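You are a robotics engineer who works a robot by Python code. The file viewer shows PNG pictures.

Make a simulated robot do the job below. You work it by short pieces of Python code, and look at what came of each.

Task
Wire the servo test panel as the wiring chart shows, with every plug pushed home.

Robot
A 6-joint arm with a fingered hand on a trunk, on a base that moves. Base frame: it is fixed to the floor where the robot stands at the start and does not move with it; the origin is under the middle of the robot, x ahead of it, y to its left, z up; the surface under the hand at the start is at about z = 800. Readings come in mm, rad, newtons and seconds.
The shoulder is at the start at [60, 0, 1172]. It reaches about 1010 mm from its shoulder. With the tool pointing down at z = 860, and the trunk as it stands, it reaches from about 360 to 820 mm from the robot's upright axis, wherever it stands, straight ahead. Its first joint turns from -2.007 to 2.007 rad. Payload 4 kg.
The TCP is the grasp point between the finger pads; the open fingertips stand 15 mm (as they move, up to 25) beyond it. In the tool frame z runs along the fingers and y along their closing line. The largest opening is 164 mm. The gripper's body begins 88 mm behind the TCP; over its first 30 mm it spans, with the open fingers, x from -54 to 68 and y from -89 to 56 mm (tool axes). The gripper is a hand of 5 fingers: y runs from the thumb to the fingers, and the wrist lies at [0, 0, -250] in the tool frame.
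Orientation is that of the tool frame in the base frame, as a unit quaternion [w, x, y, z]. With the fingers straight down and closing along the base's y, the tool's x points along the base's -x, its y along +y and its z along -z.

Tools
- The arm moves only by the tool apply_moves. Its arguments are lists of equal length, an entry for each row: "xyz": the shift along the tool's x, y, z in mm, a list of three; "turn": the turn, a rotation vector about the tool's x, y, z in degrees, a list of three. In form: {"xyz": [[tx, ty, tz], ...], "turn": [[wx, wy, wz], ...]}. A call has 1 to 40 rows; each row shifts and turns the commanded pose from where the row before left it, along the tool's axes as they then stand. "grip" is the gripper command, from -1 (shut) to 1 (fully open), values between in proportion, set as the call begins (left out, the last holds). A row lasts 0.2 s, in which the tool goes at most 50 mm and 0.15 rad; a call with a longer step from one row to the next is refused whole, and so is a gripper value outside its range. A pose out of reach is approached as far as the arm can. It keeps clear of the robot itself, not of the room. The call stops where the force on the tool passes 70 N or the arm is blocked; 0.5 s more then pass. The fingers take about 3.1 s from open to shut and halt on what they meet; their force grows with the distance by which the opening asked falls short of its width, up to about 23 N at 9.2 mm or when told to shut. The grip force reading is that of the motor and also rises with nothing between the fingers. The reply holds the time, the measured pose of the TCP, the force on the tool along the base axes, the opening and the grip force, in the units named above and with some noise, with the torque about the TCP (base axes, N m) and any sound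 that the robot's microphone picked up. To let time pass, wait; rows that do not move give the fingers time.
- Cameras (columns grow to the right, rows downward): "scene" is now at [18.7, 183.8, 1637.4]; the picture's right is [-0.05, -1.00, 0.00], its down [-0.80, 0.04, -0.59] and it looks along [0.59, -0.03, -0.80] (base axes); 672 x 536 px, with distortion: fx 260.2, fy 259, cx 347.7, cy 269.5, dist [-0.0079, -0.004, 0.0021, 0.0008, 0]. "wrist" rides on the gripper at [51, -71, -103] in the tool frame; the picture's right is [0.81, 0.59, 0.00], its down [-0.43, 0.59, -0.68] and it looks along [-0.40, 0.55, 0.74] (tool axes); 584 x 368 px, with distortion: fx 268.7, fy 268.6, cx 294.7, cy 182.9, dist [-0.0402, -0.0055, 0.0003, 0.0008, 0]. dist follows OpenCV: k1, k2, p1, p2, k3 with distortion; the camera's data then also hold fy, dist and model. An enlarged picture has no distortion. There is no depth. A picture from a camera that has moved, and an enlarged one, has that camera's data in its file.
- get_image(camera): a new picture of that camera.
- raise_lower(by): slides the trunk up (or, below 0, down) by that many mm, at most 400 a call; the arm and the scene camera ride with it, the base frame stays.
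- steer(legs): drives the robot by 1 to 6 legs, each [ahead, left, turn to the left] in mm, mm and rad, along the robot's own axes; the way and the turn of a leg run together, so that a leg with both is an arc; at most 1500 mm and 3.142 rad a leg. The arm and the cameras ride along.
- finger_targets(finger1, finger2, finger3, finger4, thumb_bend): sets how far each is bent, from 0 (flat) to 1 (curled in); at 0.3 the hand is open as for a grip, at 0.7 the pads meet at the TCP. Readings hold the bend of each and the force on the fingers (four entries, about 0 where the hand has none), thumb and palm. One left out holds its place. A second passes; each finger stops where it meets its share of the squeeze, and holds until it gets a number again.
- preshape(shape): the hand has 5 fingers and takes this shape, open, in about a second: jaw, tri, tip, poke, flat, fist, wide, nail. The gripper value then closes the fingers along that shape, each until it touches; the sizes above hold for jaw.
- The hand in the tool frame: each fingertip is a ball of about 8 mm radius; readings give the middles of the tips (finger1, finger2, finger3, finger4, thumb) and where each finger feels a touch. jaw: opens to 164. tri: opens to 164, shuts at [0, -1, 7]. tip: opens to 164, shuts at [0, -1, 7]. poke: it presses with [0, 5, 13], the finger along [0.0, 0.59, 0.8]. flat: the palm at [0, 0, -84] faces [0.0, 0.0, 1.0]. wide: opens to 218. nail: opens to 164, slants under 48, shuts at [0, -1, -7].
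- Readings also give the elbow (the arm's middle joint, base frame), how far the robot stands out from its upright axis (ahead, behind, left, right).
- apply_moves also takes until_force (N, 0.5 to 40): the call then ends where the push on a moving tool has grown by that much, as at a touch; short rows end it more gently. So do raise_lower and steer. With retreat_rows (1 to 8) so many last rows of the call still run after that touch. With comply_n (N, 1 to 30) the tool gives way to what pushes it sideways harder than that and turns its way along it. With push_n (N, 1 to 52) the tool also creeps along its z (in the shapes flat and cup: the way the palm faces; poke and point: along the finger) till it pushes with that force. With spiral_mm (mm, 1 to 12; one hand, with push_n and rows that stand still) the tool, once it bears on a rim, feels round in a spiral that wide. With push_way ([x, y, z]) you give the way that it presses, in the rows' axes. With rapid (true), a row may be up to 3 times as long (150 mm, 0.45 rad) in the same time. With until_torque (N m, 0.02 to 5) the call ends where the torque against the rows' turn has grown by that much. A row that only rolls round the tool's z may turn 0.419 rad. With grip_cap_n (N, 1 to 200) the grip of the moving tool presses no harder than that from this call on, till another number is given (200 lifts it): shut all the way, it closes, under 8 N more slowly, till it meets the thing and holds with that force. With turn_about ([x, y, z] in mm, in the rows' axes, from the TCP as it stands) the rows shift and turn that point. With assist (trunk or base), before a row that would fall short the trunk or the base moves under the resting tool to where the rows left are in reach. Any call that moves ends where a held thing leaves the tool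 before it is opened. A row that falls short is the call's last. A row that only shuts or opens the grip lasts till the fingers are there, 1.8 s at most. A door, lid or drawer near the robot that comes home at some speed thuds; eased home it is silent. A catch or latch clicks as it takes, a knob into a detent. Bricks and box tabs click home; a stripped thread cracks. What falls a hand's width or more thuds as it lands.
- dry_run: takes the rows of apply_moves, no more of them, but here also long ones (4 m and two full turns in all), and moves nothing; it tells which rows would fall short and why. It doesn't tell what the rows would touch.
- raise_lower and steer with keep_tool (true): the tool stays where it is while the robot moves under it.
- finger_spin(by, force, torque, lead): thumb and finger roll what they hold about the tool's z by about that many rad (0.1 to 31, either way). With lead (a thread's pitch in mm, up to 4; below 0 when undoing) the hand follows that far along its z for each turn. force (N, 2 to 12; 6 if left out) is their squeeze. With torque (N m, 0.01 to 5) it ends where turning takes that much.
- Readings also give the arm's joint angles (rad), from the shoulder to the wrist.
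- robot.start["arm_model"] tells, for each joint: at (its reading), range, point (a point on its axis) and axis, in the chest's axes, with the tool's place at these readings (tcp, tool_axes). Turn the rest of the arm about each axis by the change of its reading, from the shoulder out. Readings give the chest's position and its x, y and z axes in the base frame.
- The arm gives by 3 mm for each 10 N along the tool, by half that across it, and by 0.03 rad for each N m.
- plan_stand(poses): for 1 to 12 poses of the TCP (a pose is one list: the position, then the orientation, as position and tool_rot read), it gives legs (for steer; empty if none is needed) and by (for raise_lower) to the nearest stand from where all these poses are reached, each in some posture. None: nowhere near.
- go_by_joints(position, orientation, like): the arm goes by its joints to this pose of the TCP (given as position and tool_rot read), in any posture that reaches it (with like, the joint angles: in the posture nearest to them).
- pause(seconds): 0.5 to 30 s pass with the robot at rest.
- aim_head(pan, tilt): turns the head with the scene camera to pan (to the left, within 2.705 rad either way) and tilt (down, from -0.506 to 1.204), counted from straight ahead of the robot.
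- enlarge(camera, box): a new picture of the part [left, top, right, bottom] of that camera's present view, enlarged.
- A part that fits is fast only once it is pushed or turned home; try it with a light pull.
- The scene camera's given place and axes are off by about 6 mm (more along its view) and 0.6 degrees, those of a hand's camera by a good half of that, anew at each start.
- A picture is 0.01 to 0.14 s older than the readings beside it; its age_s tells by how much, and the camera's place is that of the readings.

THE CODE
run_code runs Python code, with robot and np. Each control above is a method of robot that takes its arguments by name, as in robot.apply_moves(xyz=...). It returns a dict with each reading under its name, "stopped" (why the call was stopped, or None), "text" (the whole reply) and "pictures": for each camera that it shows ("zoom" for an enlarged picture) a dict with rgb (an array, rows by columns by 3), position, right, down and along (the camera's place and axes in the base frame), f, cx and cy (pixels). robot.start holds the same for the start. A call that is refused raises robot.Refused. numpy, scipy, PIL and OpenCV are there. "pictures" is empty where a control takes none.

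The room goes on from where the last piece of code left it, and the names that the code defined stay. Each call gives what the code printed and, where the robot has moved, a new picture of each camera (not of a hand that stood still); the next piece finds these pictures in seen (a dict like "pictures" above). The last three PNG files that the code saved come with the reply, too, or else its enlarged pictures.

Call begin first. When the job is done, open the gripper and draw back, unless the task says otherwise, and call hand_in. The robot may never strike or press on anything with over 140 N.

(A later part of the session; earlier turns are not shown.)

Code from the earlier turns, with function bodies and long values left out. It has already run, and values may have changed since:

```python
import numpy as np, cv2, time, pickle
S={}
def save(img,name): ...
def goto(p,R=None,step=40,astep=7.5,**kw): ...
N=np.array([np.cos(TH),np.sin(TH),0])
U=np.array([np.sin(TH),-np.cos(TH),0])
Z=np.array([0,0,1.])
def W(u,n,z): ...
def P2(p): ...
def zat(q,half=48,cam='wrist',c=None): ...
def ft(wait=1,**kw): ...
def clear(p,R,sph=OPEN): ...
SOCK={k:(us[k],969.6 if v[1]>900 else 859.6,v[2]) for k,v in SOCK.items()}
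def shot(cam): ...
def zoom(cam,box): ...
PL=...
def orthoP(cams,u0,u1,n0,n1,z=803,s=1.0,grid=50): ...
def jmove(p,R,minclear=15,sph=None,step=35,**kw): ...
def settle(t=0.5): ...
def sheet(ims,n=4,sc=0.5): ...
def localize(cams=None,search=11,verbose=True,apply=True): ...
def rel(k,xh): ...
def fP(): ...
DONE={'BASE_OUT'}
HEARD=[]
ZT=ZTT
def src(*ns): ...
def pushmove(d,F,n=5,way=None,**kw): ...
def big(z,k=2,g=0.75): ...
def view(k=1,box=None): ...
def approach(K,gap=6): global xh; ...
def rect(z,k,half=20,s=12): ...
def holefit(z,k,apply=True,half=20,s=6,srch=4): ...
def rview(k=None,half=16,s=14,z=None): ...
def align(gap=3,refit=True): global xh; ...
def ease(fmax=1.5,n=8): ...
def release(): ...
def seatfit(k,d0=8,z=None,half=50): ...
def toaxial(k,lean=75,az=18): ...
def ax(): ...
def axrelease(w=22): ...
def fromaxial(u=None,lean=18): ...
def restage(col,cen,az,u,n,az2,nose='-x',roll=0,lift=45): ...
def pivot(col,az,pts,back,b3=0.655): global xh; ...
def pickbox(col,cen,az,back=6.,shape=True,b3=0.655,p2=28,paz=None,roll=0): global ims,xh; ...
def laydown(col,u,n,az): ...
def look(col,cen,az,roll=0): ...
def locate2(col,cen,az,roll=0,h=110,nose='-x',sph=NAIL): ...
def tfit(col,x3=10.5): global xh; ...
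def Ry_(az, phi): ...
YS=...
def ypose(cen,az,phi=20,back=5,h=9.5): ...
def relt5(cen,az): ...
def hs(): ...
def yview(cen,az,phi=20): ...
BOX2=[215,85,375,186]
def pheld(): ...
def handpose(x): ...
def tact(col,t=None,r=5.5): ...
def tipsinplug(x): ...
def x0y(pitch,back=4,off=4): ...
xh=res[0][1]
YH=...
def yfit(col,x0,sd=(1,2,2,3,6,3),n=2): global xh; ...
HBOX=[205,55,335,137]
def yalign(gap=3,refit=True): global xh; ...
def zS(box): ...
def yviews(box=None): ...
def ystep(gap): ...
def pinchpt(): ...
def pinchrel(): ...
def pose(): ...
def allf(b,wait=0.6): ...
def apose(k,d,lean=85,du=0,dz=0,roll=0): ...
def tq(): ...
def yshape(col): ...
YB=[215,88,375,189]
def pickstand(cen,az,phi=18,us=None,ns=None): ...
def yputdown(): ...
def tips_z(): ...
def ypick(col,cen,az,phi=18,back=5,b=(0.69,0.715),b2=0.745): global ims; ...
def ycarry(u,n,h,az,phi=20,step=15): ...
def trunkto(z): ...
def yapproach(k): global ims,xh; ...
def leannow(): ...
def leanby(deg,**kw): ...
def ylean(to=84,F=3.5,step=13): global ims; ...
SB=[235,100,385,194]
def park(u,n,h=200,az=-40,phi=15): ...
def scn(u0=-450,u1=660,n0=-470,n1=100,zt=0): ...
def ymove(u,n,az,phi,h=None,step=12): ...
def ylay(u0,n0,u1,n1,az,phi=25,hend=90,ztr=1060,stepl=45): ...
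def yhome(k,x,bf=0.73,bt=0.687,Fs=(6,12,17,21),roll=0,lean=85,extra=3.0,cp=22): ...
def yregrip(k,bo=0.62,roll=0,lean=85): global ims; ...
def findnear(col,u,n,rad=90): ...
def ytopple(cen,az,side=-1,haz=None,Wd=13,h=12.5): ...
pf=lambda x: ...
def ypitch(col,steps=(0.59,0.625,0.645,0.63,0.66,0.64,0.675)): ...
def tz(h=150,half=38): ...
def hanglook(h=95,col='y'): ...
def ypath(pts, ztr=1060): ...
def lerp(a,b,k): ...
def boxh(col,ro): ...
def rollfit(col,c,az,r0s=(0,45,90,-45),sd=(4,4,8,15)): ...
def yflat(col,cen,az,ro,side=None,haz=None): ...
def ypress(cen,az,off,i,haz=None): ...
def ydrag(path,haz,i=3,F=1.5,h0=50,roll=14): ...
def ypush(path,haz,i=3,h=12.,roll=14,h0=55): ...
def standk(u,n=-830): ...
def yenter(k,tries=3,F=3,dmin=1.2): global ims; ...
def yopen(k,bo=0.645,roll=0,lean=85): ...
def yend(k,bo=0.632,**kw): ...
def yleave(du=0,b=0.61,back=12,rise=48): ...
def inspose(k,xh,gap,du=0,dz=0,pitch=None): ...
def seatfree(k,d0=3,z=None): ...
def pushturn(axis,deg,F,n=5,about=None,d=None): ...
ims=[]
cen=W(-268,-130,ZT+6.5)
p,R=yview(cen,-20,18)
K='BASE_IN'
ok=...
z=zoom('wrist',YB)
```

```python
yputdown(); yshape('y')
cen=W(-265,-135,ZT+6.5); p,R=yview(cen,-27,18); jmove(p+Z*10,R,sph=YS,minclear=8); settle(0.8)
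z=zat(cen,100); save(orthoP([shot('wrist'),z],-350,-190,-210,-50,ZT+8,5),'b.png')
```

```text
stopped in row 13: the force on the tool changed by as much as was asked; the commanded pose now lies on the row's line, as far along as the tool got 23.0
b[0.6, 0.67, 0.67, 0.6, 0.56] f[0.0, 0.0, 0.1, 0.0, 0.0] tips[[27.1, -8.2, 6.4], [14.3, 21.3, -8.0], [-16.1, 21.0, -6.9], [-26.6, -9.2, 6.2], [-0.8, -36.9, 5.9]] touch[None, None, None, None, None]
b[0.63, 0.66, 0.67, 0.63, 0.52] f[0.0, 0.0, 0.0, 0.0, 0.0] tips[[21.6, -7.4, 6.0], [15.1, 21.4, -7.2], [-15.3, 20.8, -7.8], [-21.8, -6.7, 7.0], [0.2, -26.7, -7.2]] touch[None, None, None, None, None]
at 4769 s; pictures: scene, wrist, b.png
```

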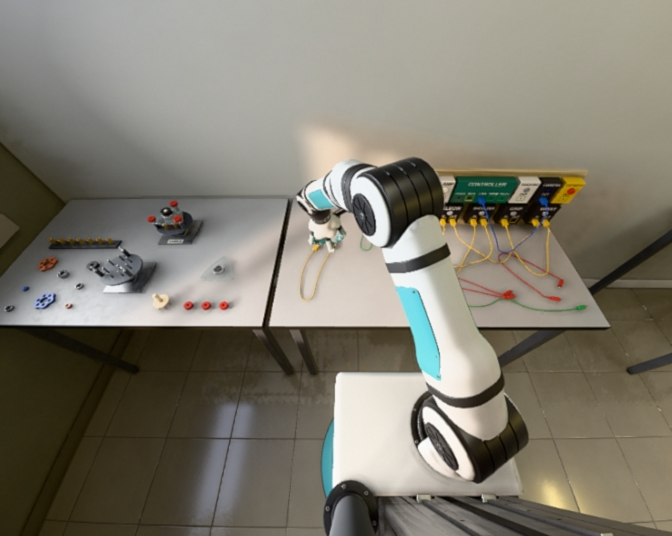

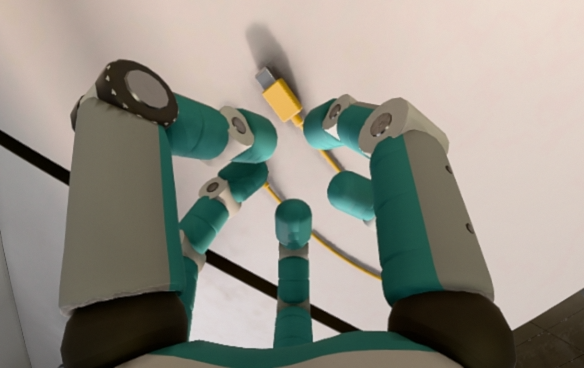

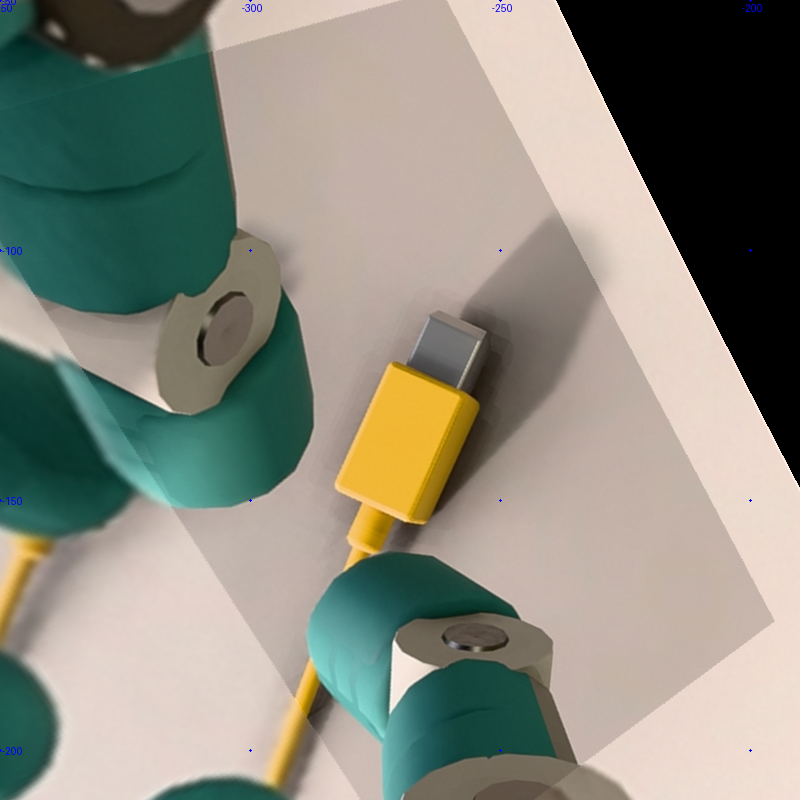

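```python
def gap(): t=np.array(S['r']['fingertips']); return round(float(t[0,0]-t[3,0]),1)
ok=ypick('y',W(-269,-138,ZT+6.5),-24,back=6)
print(ok,gap())
if ok:
    ycarry(-130,-230,55,-25,20); print(gap())
    standk(290); trunkto(1020)
    ycarry(20,-200,55,-20,20); print(gap(),hs())
    ims.append(zoom('wrist',BOX2)['rgb'])
sheet(ims,2,1)
```

```text
table pose [-266.7 -139.1  -24.9] 5.0 [-267.  -138.9  -24.4   -0.2] -52.3
pre [[-6.2, -17.1, 13.3], [-6.6, 18.2, 11.4]] [0.1, 0.0, 0.1, 0.1, 0.0, 0.0]
down [[-4.3, -17.2, 11.4], [-34.7, -14.7, 16.7], [-34.3, 15.7, 17.5], [-4.7, 16.9, 11.3], [11.1, 0.2, 31.4]] [ 0.6  1.8 -0.1] [4.1, 0.0, 0.0, 0.0, 0.0, 0.1]
hover [12.  16.8 17.6 11.4 31.5] [-0.   0.1  0.5]
shut [[-5.2, -14.2, 10.6], [-4.5, 14.7, 10.9]] [ 1.   5.6 -0.4] [9.4, 0.0, 0.0, 9.3, 0.0, 0.1]
shut [[-5.7, -13.1, 10.1], [-4.7, 14.0, 10.1]] [1.3 5.  0.6] [9.2, 0.0, 0.1, 9.2, 0.0, 0.1]
up [ 0.2 -0.3 -0.3] b[0.66, 0.66, 0.67, 0.66, 0.52] f[6.7, 0.0, 0.0, 6.6, 0.1] tips[[14.1, -1.6, 8.8], [15.1, 21.4, -7.2], [-15.3, 20.8, -7.8], [-14.2, -2.0, 8.7], [0.2, -26.7, -7.2]] touch[[-6.0, 0.0, -0.1], None, None, [4.8, 0.0, 0.5], None]
b[0.66, 0.66, 0.67, 0.66, 0.52] f[7.2, 0.0, 0.1, 7.2, 0.0] tips[[14.1, -1.6, 8.8], [15.1, 21.4, -7.2], [-15.3, 20.8, -7.8], [-14.2, -2.0, 8.7], [0.2, -26.7, -7.2]] touch[[-4.8, -0.1, 0.5], None, None, [5.3, -1.4, 0.3], None]
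True 28.3
carry [-130. -230.  855.] [-0.1  0.2  0.4] [7.3, 0.0, 0.0, 7.3, 0.0, 0.0] [-0.316, 0.581, 0.0, 1.958, -0.618, 0.414, -1.845]
28.3
stand None [ 288.27 -831.62   -0.01 1126.6 ]
trunk None 1022.1
carry [  21. -201.  854.] [0.1 0.1 0.2] [7.3, 0.0, 0.0, 7.3, 0.1, 0.0] [-0.555, 0.572, 0.0, 1.634, -0.4, 0.752, -1.981]
28.0 b[0.66, 0.66, 0.67, 0.66, 0.52] f[7.3, 0.0, 0.0, 7.3, 0.1] tips[[14.1, -1.6, 8.8], [15.1, 21.4, -7.2], [-15.3, 20.8, -7.8], [-13.9, -2.9, 9.0], [0.2, -26.7, -7.2]] touch[[-5.2, -0.5, -0.1], None, None, [5.7, 0.3, 0.4], None]
at 4806 s; pictures: scene, wrist, a.png
```

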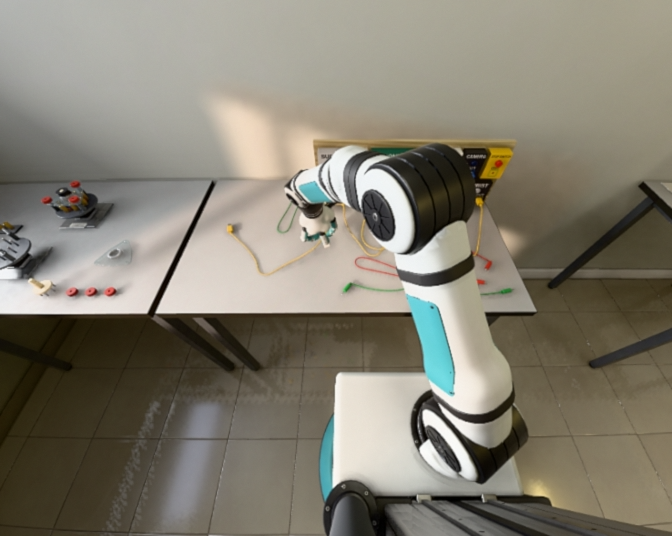

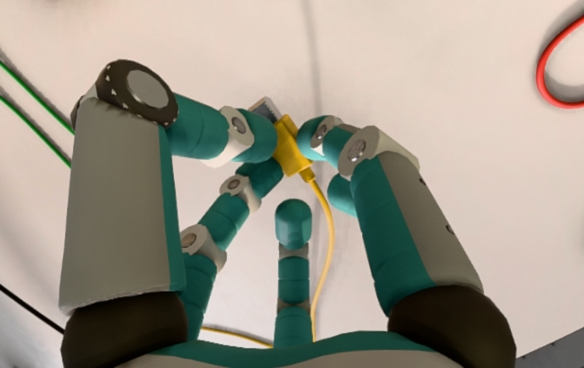

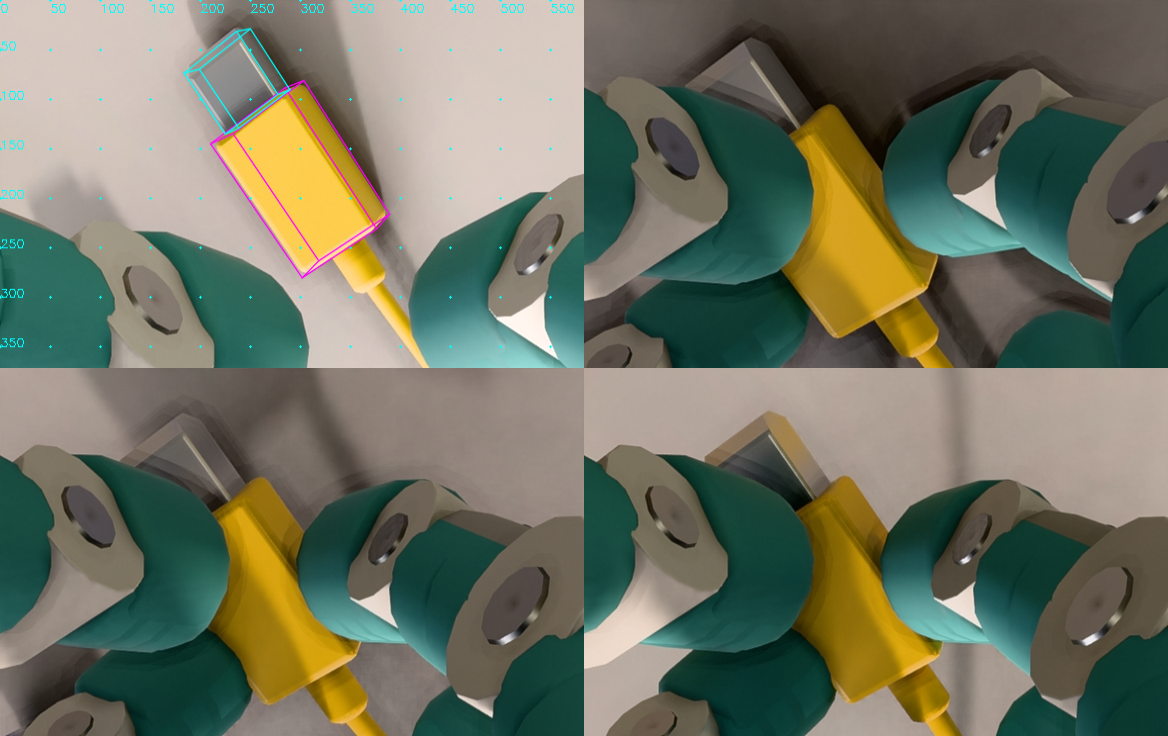

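```python
ims=[]
for b in (0.59,0.625,0.645,0.63,0.652):
    ft(thumb_bend=b,wait=0.5); print(b,S['r']['finger forces'],S['r']['fingertips'][4],S['r']['bend'][4],gap())
    if b>0.64: ims.append(zoom('wrist',BOX2)['rgb'])
ims.append(yfit('y',x0y(30,5,4),sd=(1,2,2,3,10,3))); sheet(ims,2,1)
```

```text
0.59 [7.4, 0.0, 0.0, 7.3, 0.1, 0.0] [0.3, -29.6, 6.9] 0.59 28.0
0.625 [7.4, 0.0, 0.1, 7.2, 0.3, 0.0] [0.2, -24.4, 6.1] 0.62 28.7
0.645 [8.2, 0.0, 0.1, 8.2, 0.3, 0.1] [-0.5, -22.3, 6.1] 0.63 28.3
0.63 [8.2, 0.0, 0.1, 8.3, 0.4, 0.0] [-0.5, -22.3, 6.1] 0.63 28.3
0.652 [7.4, 0.0, 0.0, 7.4, 4.0, 0.1] [-0.2, -15.9, 8.5] 0.67 28.1
xh [-0.4 -2.  16.2 -0.4 27.3  1.4] -23.5 [[-0.4, -2.1, 15.9, 0.0, 28.7, 2.4]] [[-4.2, -13.8, 6.2], [-31.4, -15.4, 10.4], [-31.3, 15.0, 10.5], [-4.6, 14.3, 5.4], [8.9, 0.2, 13.2]]
at 4813 s; pictures: scene, wrist, a.png
```

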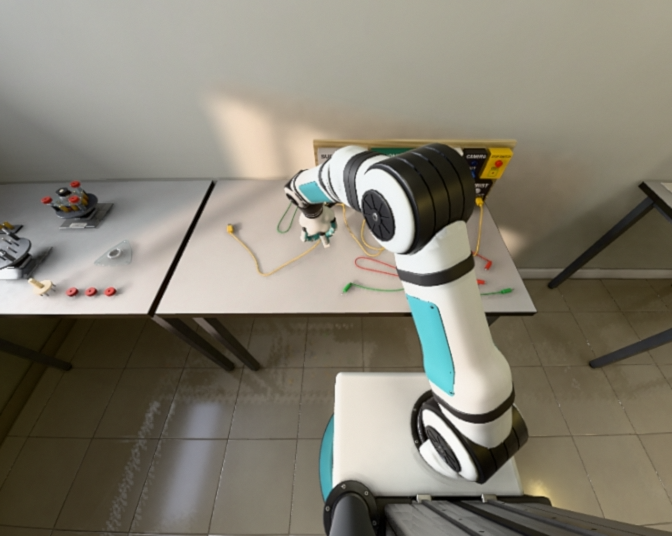

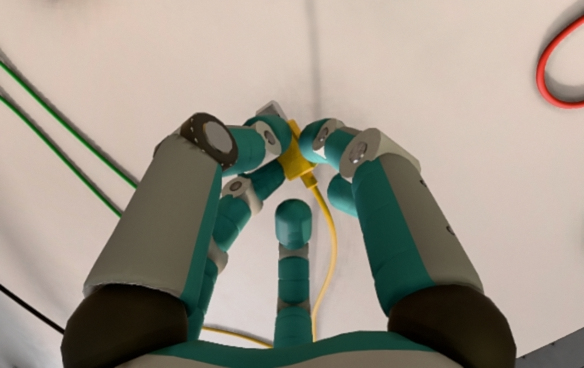

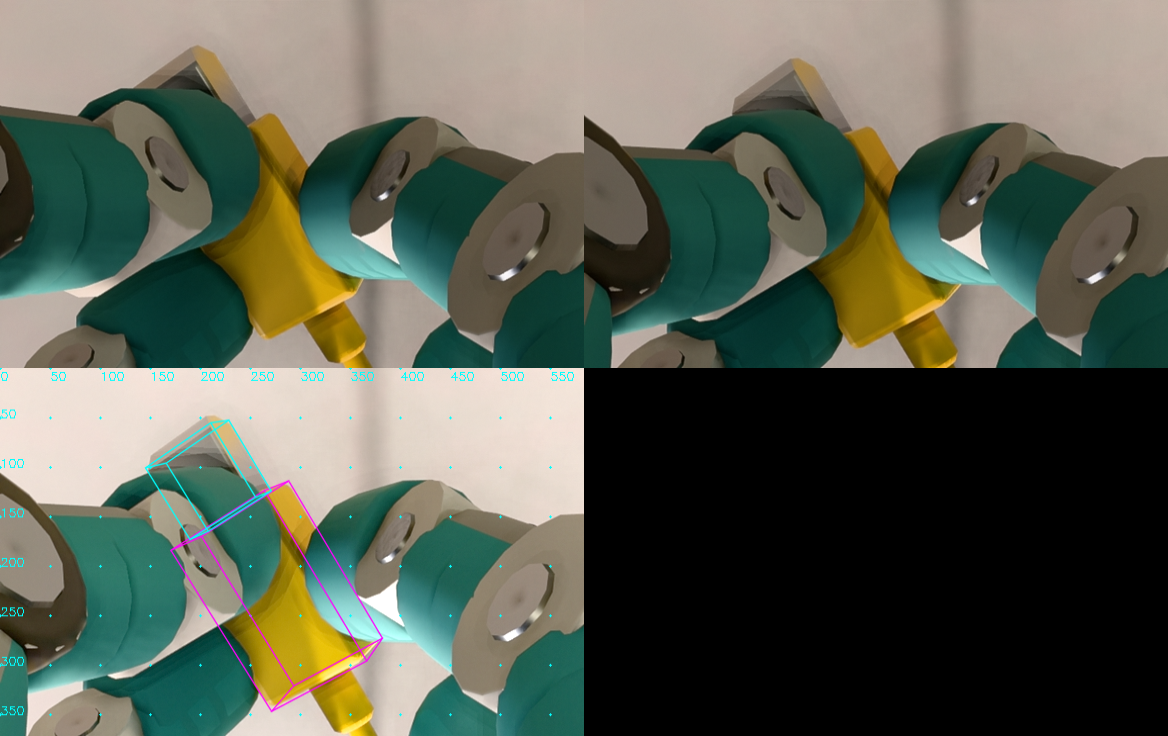

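```python
ft(thumb_bend=0.655,wait=0.5); print(hs(),gap())
im=yfit('y',xh,sd=(1,1.5,1.5,2,5,2))
S['np']=max(0,min(12,37-xh[4])); print(S['np'])
p,R=inspose(K,xh,0); print(clear(p,R,YH)); print(YH)
save(im,'a.png')
```

```text
b[0.66, 0.66, 0.67, 0.66, 0.64] f[8.4, 0.1, 0.0, 8.5, 0.3] tips[[13.8, -0.8, 9.3], [15.1, 21.4, -7.2], [-15.3, 20.8, -7.8], [-14.2, -2.3, 9.2], [-0.7, -21.5, 7.0]] touch[[-5.3, -0.2, -0.6], None, None, [5.5, 0.1, -0.1], [0.8, 2.4, 7.0]] 28.0
xh [-0.5 -3.7 16.2  0.6 24.7  2.2] -22.4 [[-0.5, -3.7, 16.2, 0.6, 24.6, 2.2]] [[-5.6, -14.0, 5.6], [-32.7, -14.8, 11.4], [-32.1, 15.6, 11.0], [-4.0, 14.0, 5.3], [12.4, 0.7, 15.8]]
12
-7.43734007023901
[[  14.   -5.    8.    9.]
 [ -14.   -5.    8.    9.]
 [   9.   13.    6.    9.]
 [  -9.   13.    6.    9.]
 [   0.  -16.    7.    9.]
 [   0.  -33.  -10.   10.]
 [   0.  -52.  -38.   11.]
 [  20.   28.  -10.   10.]
 [ -20.   28.  -10.   10.]
 [  30.   42.  -40.   11.]
 [ -30.   42.  -40.   11.]
 [  50.  -16.  -40.   12.]
 [ -50.  -16.  -40.   12.]
 [  52.  -70. -110.   26.]
 [   0.    0. -105.   56.]
 [   0.    0. -190.   42.]
 [   0.    0. -250.   58.]]
at 4815 s; pictures: scene, wrist, a.png
```

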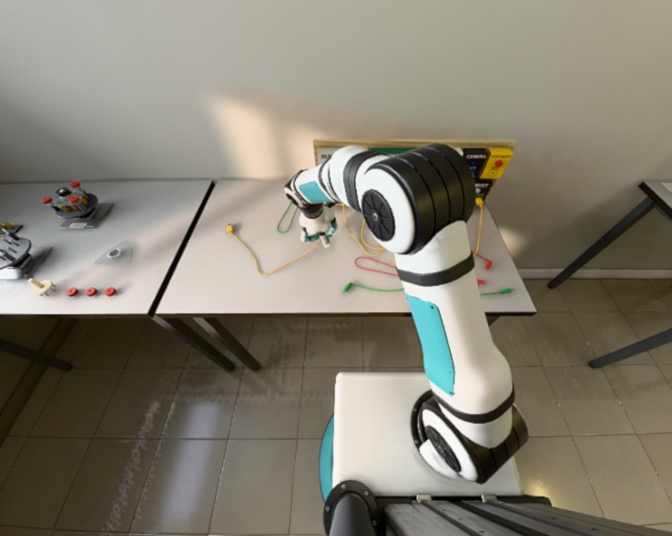

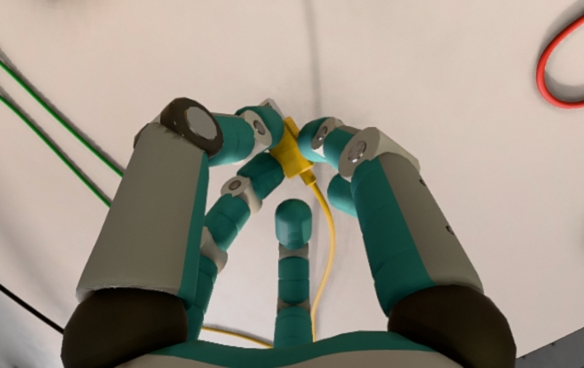

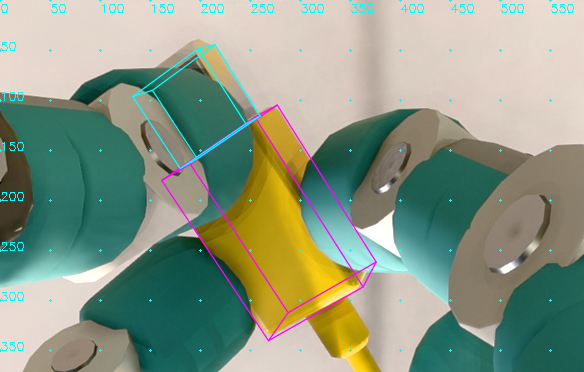

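```python
ims=[]
for b in (0.678,):
    ft(thumb_bend=b,wait=0.5); print(b,S['r']['finger forces'],S['r']['fingertips'][4],S['r']['bend'][4],gap())
ims.append(yfit('y',x0y(34,5,5),sd=(1,2,2,3,8,3)))
for npp in (0,4,8,12):
    S['np']=npp; p,R=inspose(K,xh,0); print(npp,round(clear(p,R,YH),1))
sheet(ims,1,2)
```

```text
0.678 [8.2, 0.0, 0.0, 8.6, 7.9, 0.0] [-0.7, -13.1, 6.2] 0.68 28.4
xh [ 0.   1.3 14.1  0.9 33.9  1.1] -21.2 [[0.0, 1.3, 14.1, 0.9, 34.0, 1.2]] [[-4.8, -14.1, 5.5], [-28.8, -14.5, 6.7], [-28.1, 15.9, 7.0], [-3.5, 14.3, 4.7], [7.6, 0.9, 14.6]]
0 -11.0
4 -10.1
8 -8.7
12 -6.1
at 4816 s; pictures: scene, wrist, a.png
```

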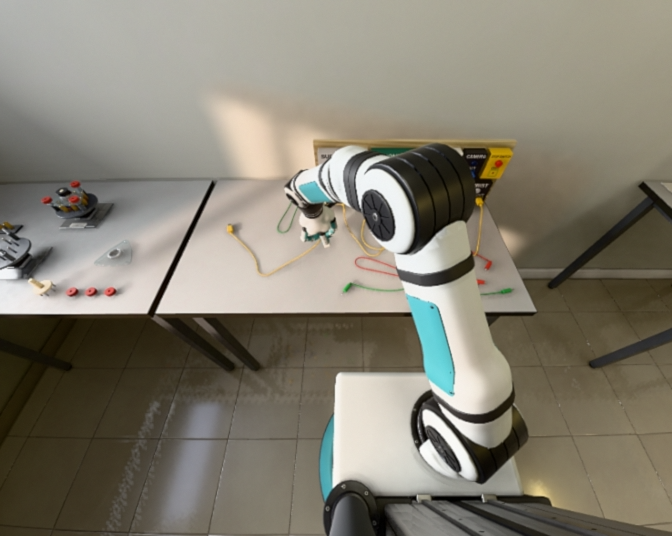

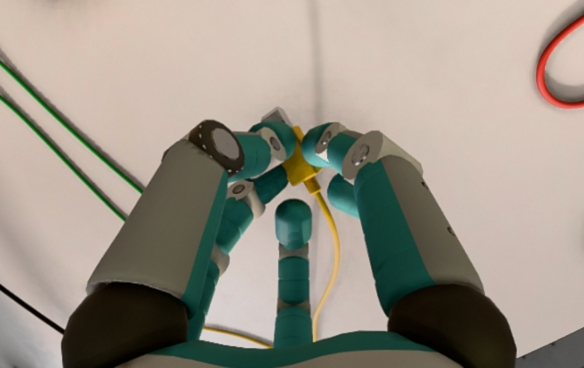

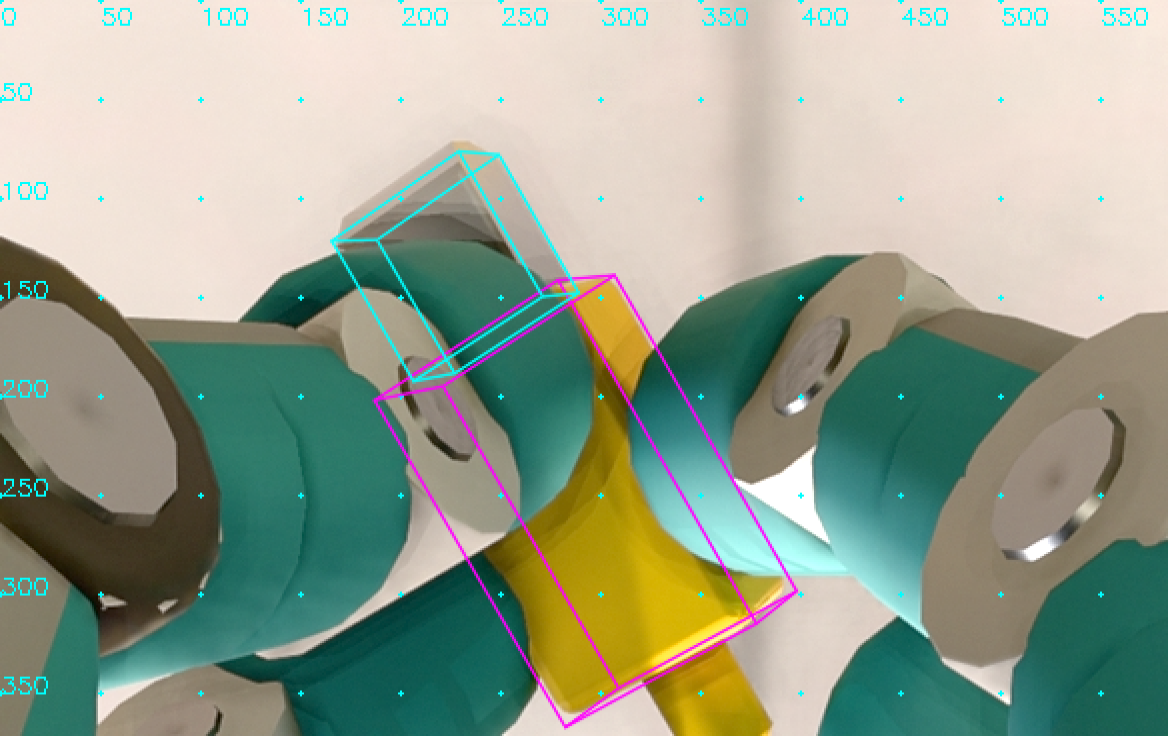

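```python
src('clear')
for b in (0.655,0.672):
    ft(thumb_bend=b,wait=0.5); print(b,S['r']['finger forces'],S['r']['fingertips'][4],S['r']['bend'][4],gap())
im=yfit('y',xh,sd=(1,2,2,3,6,3))
for npp in (0,6,12):
    S['np']=npp; p,R=inspose(K,xh,0); c=np.array([P2(p+R@s[:3]) for s in YH]); print(npp,(-35-c[:,1]-YH[:,3]).round(0),(c[:,2]-ZT-YH[:,3]).min().round())
save(im,'a.png')
```

```text
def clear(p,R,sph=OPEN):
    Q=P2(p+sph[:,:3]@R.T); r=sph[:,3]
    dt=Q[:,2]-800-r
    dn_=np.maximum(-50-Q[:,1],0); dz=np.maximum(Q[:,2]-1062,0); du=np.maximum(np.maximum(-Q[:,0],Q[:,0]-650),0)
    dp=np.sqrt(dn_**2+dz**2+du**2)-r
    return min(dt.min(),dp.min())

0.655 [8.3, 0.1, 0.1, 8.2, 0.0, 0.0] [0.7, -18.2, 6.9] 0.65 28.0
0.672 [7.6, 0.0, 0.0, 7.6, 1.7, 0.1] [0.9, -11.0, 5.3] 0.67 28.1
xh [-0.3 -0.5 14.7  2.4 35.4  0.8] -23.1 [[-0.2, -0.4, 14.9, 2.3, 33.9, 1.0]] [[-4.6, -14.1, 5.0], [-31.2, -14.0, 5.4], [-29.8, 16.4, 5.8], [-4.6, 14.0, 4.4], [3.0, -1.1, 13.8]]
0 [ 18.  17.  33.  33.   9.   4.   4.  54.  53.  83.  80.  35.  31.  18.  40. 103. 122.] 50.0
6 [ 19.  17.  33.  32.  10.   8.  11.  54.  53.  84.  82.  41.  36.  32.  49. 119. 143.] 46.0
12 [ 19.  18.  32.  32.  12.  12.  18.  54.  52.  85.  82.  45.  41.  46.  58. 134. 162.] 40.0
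at 4819 s; pictures: scene, wrist, a.png
```

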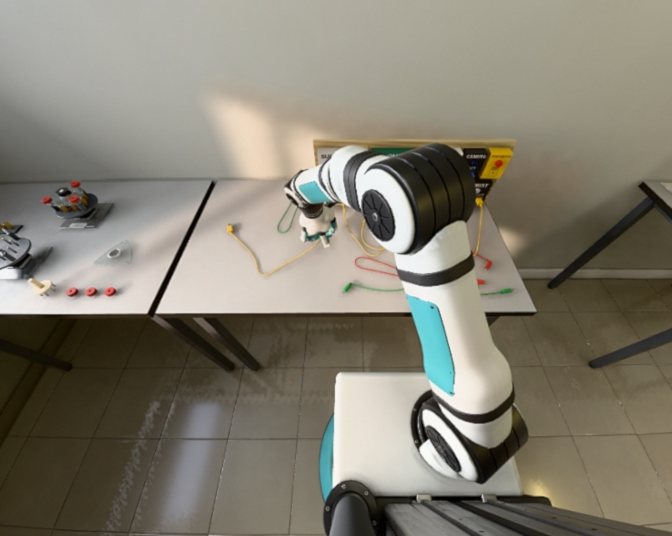

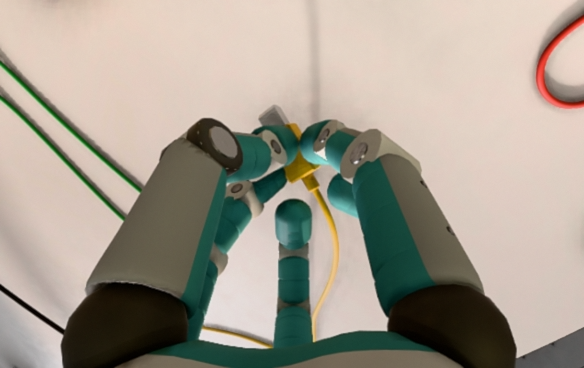

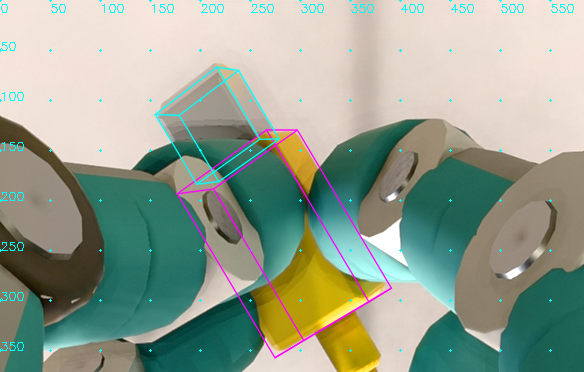

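```python
S['np']=5
yapproach(K); print(gap()); sheet(ims,2,1)
```

```text
loc ['BASE_IN'] du,dn,dz,dth [-1.491  0.339  0.003  0.   ] sd [0.39 0.61 0.7 ] res 0.0
xh [ 0.1 -1.6 14.1  1.2 31.2  2.3] -25.0 [[0.2, -1.7, 13.9, 1.4, 31.6, 2.3]] [[-4.6, -13.7, 4.5], [-31.0, -14.0, 6.9], [-30.1, 16.4, 6.5], [-5.1, 14.4, 3.3], [3.5, -0.4, 12.4]]
loc ['BASE_IN'] du,dn,dz,dth [-0.59  -0.222 -0.     0.   ] sd [0.39 0.42 0.7 ] res 0.0
xh [-0.1 -0.6 14.7  2.5 34.   1.6] -24.2 [] [[-4.6, -13.9, 5.2], [-31.2, -13.7, 6.2], [-29.7, 16.7, 6.2], [-4.5, 14.2, 4.2], [3.3, -0.8, 13.6]]
hole apparent 0.2,-2.0 score 74,97 -> du 0.9 dn -0.7 dz -0.0
was [-0.92 -3.53 -6.27] now [-0.17  2.05 -3.29] [ 0.2 -0.  -0.4]
hole apparent -1.5,-0.6 score 62,73 -> du -1.3 dn -0.2 dz -0.0
was [ 1.12  2.05 -3.07] now [ 0.27 -0.15 -1.23] [-0.2  0.  -0.1]
hole apparent 1.6,2.8 score 99,75 -> du 0.6 dn 1.0 dz 0.1
[-0.34 -0.15 -2.24]
28.1
at 4828 s; pictures: scene, wrist, a.png
```

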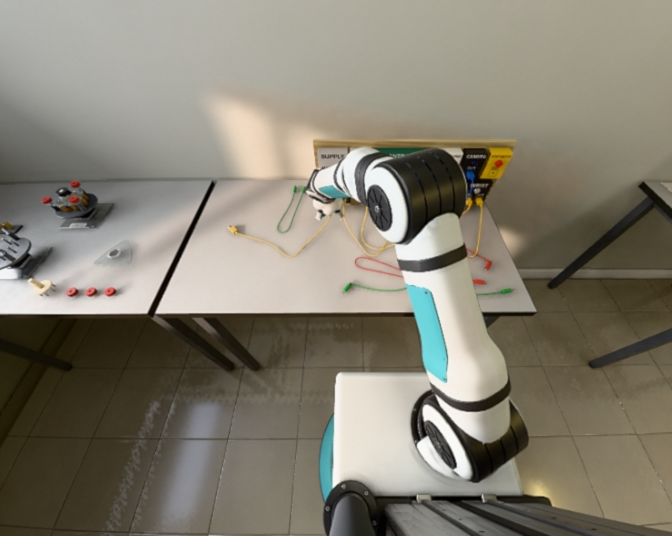

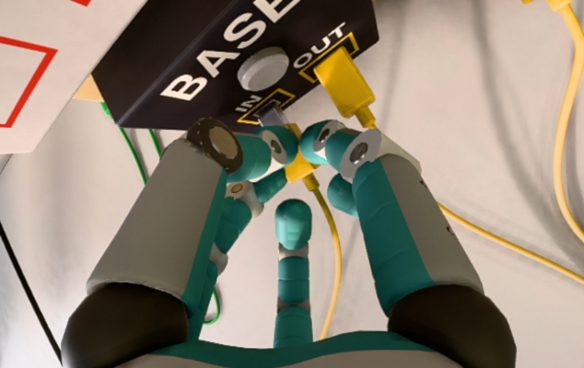

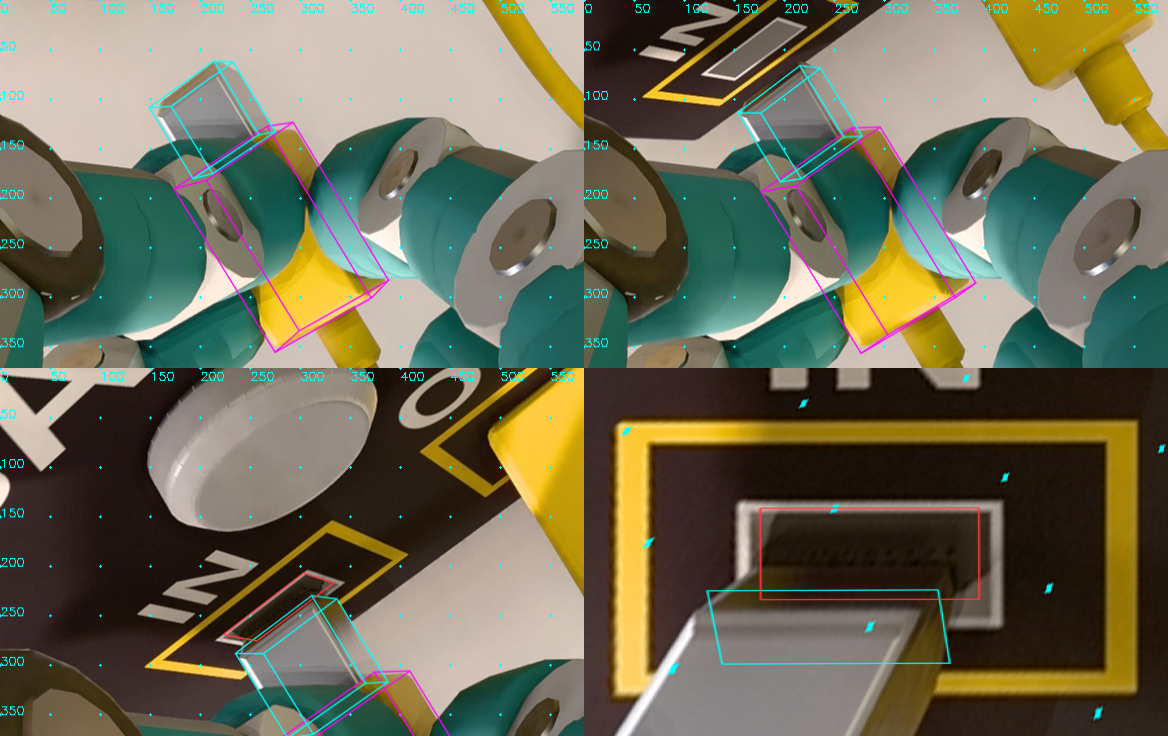

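```python
ok=yenter(K,tries=2); print(ok,pinchrel(),gap()); sheet(ims,2,1)
```

```text
xh [-0.2 -0.5 14.4  3.1 31.2  1.5] -24.6 [] [[-5.8, -14.0, 5.1], [-30.7, -13.5, 7.5], [-28.9, 16.9, 7.6], [-5.2, 14.2, 3.5], [9.2, -0.2, 12.8]]
hole apparent -0.6,-3.4 score 52,41 -> du 0.6 dn -1.2 dz -0.1
enter True [-0.57  0.6   0.77] [ 0.3  0.5 -2.5] [8.6, 0.0, 0.0, 8.2, 0.0, 0.0]
xh [ 0.  -1.8 14.   2.7 31.   2. ] -22.3 [] [[-5.5, -14.2, 5.3], [-31.5, -13.4, 6.7], [-29.9, 17.0, 6.4], [-4.9, 14.9, 2.6], [8.4, 0.3, 11.7]]
hole apparent 1.1,2.8 score 59,65 -> du 0.1 dn 1.0 dz 0.1
xh [-0.3 -0.3 14.7  2.7 32.   1.7] -22.3 [] [[-5.4, -13.7, 5.1], [-30.7, -13.7, 7.5], [-29.1, 16.6, 7.4], [-4.1, 14.6, 4.0], [9.1, -0.1, 13.2]]
hole apparent 0.4,2.8 score 56,59 -> du -0.6 dn 1.0 dz 0.1
enter True [-0.81 -2.04  0.09] [ 0.5  0.4 -2.6] [8.6, 0.0, 0.0, 8.1, 0.2, 0.0]
False [ -1.1 -31.   -1.2] 28.3
at 4837 s; pictures: scene, wrist, a.png
```

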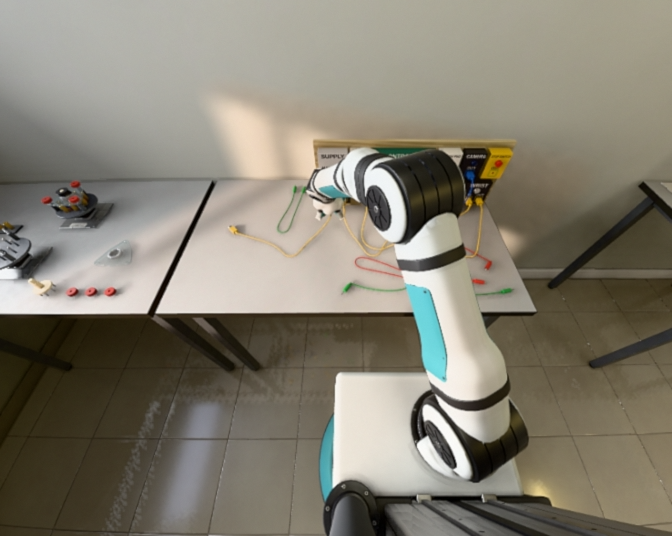

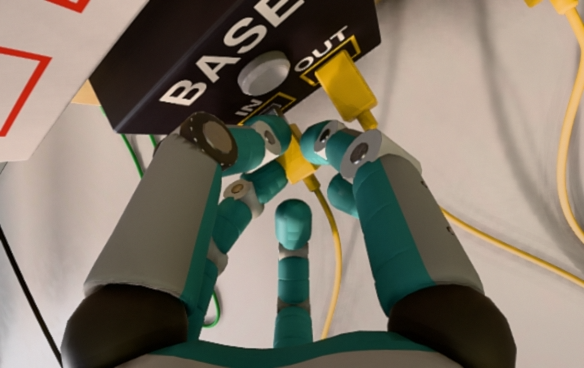

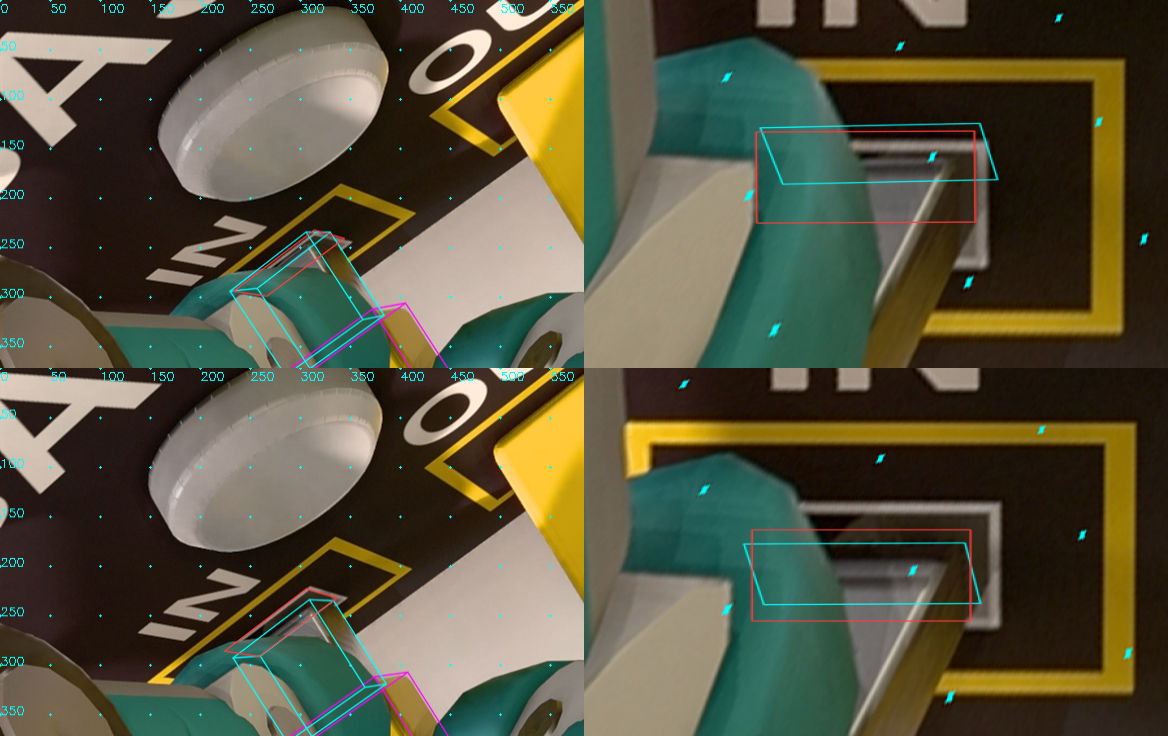

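```python
ims=[]
goto(S['p']-N*2.0); settle(0.5); goto(S['p']+U*0.8+Z*2.2); settle(0.5); print(fP(),pinchrel())
r=goto(S['p']+N*6.5,step=1.0,until_force=1.5); pushmove(Z*0,3,6); settle(0.5); holefit(zS(HBOX),K); print(pinchrel(),fP(),rel(K,xh)); ims+=yviews()
pushmove(Z*2,3,6); settle(0.5); holefit(zS(HBOX),K); print(pinchrel(),fP(),rel(K,xh)); ims+=yviews()
sheet(ims,2,1)
```

```text
[-0.4 -0.3  0.4] [ -0.9 -33.5   2.3]
hole apparent -1.7,-3.3 score 51,23 -> du -0.5 dn -1.1 dz -0.1
[  0.4 -30.4   2. ] [-0.2 -0.2 -2.5] [-0.07  1.26  1.06]
hole apparent 0.4,-0.4 score 52,17 -> du 0.5 dn -0.1 dz -0.0
[ -0.5 -28.7   3.1] [ 0.  -0.5 -2.8] [-0.93  2.45  2.78]
at 4844 s; pictures: scene, wrist, a.png
```

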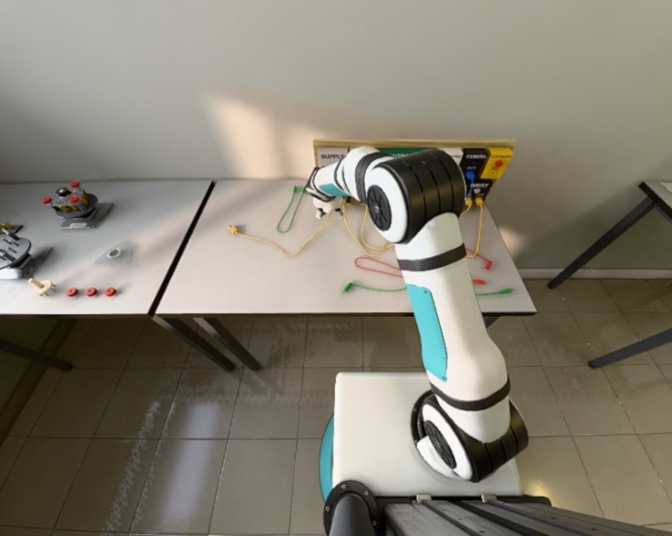

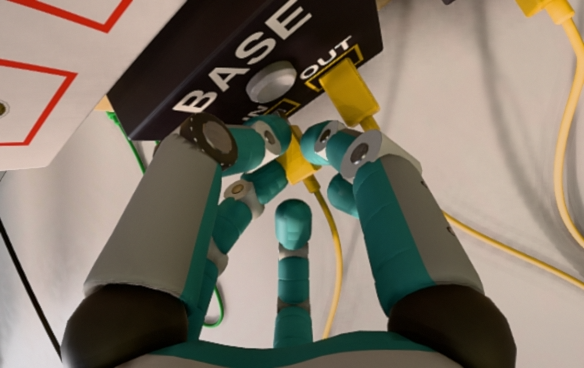

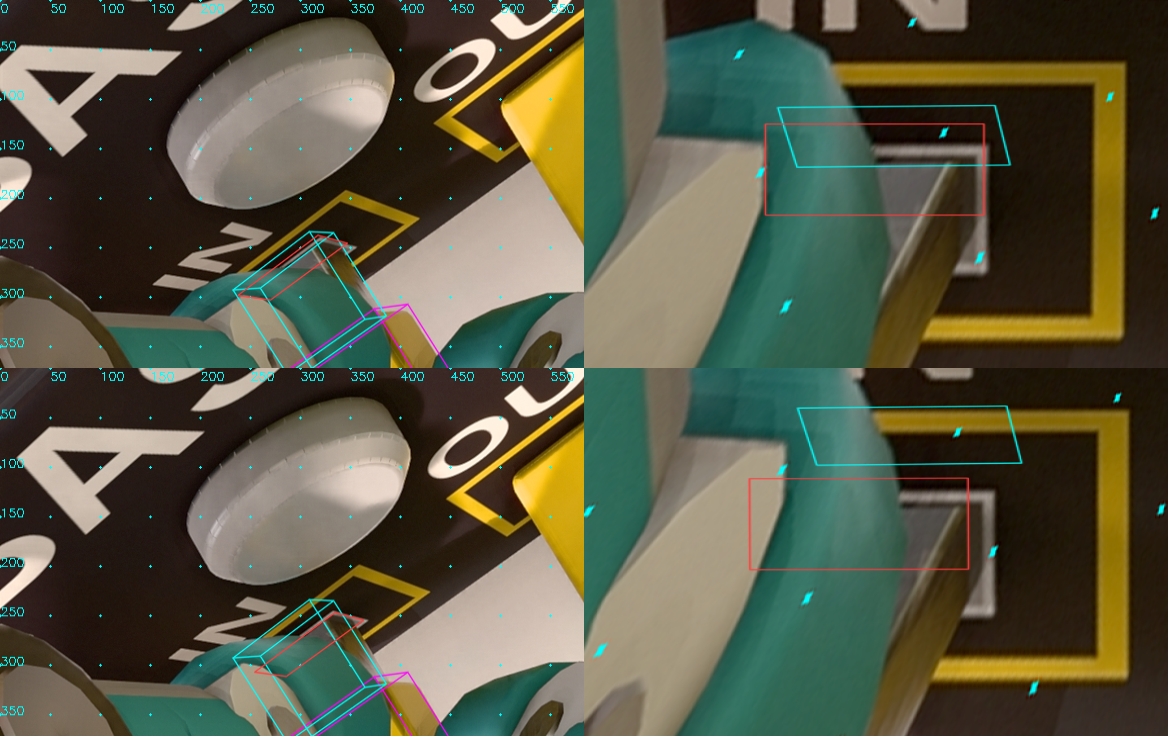

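```python
def ypinchhome(k,Fs=(7,10,12,14),nmax=-15):
    global ims
    n0=len(HEARD); g0=gap()
    for F in Fs:
        f=fP(); want=np.array([0,0.15*F*np.clip(pinchrel()[2]/4,-1,1)]); e=f[:2]-want; dd=np.where(np.abs(e)>0.9,np.clip(e*0.45,-1.2,1.2),0)
        pushmove(U*dd[0]+Z*dd[1],F,7); settle(0.5); print(F,pinchrel(),fP(),S['r']['finger forces'],gap())
        if len(HEARD)>n0 or not pheld() or pinchrel()[1]>nmax or gap()<g0-2.5: break
    ims.append(zoom('wrist',SB)['rgb'])
    ok='snap' in str(HEARD[n0:])
    if ok:
        f=fP(); dd=np.where(np.abs(f[:2])>1.5,np.clip(f[:2]*0.35,-1.2,1.2),0)
        pushmove(U*dd[0]+Z*dd[1],11,5); settle(0.5); print('home',pinchrel(),fP()); DONE.add(k)
    return ok
def yrelease(k,bo=0.632,roll=0,thumb=0.58):
    pushmove(Z*0,1,6); settle(0.5)
    ft(finger1=bo,finger4=bo,wait=0.6); print('open',S['r']['finger forces'],fP())
    p,R=apose(k,41,85,roll=roll,dz=2); r=goto(p,R,step=3,astep=2,until_force=3); print(r['stopped'])
    ft(thumb_bend=thumb,finger1=0.62,finger4=0.62,wait=0.6)
    try: localize()
    except Exception as e: print(e)
    z=zS(SB); x=seatfit(k,PL[SOCK[k][2]]['tip']-1,z=z); S['np']=0; ims.append(big(z,1)); return x
ylean(F=4); ims=ims[-2:]
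ok=ypinchhome(K); print(ok)
if ok: yrelease(K)
sheet(ims,2,1)
```

```text
39 [ -0.2 -28.2   3.2] [-0.1 -0.4 -3. ] [8.2, 0.0, 0.1, 8.2, 0.1, 0.0] [-0.796, 0.447, -2.025]
52 [ -0.9 -29.2   4. ] [ 0.5 -1.5 -3.1] [8.4, 0.0, 0.0, 8.0, 0.1, 0.1] [-1.639, 0.417, -1.173]
65 [ -0.6 -26.3   1.1] [-0.1 -0.4 -2.6] [8.8, 0.0, 0.1, 8.7, 0.0, 0.1] [-2.194, 0.63, -0.613]
78 [  0.2 -26.4   2.1] [ 0.4 -0.5 -3.3] [9.0, 0.0, 0.1, 8.9, 0.1, 0.1] [-2.423, 0.916, -0.382]
84 [ -0.6 -26.1   2.9] [-0.  -0.5 -4.3] [9.3, 0.0, 0.0, 9.5, 0.0, 0.0] [-2.478, 1.051, -0.323]
7 [ -0.4 -26.1   3. ] [-0.3  0.9 -6.7] [10.0, 0.1, 0.0, 9.8, 0.0, 0.0] 27.4
10 [  0.2 -24.5   2.3] [ 0.5  1.4 -9.9] [10.9, 0.0, 0.0, 10.6, 0.0, 0.0] 27.4
12 [ -0.7 -22.2   4.1] [  1.    1.8 -10.5] [11.2, 0.1, 0.0, 10.5, 0.0, 0.0] 27.4
14 [  0.8 -18.3   4.2] [ -0.8   1.9 -10.2] [12.2, 0.0, 0.1, 11.0, 0.0, 0.0] 29.4
False
at 4867 s; pictures: scene, wrist, a.png
```

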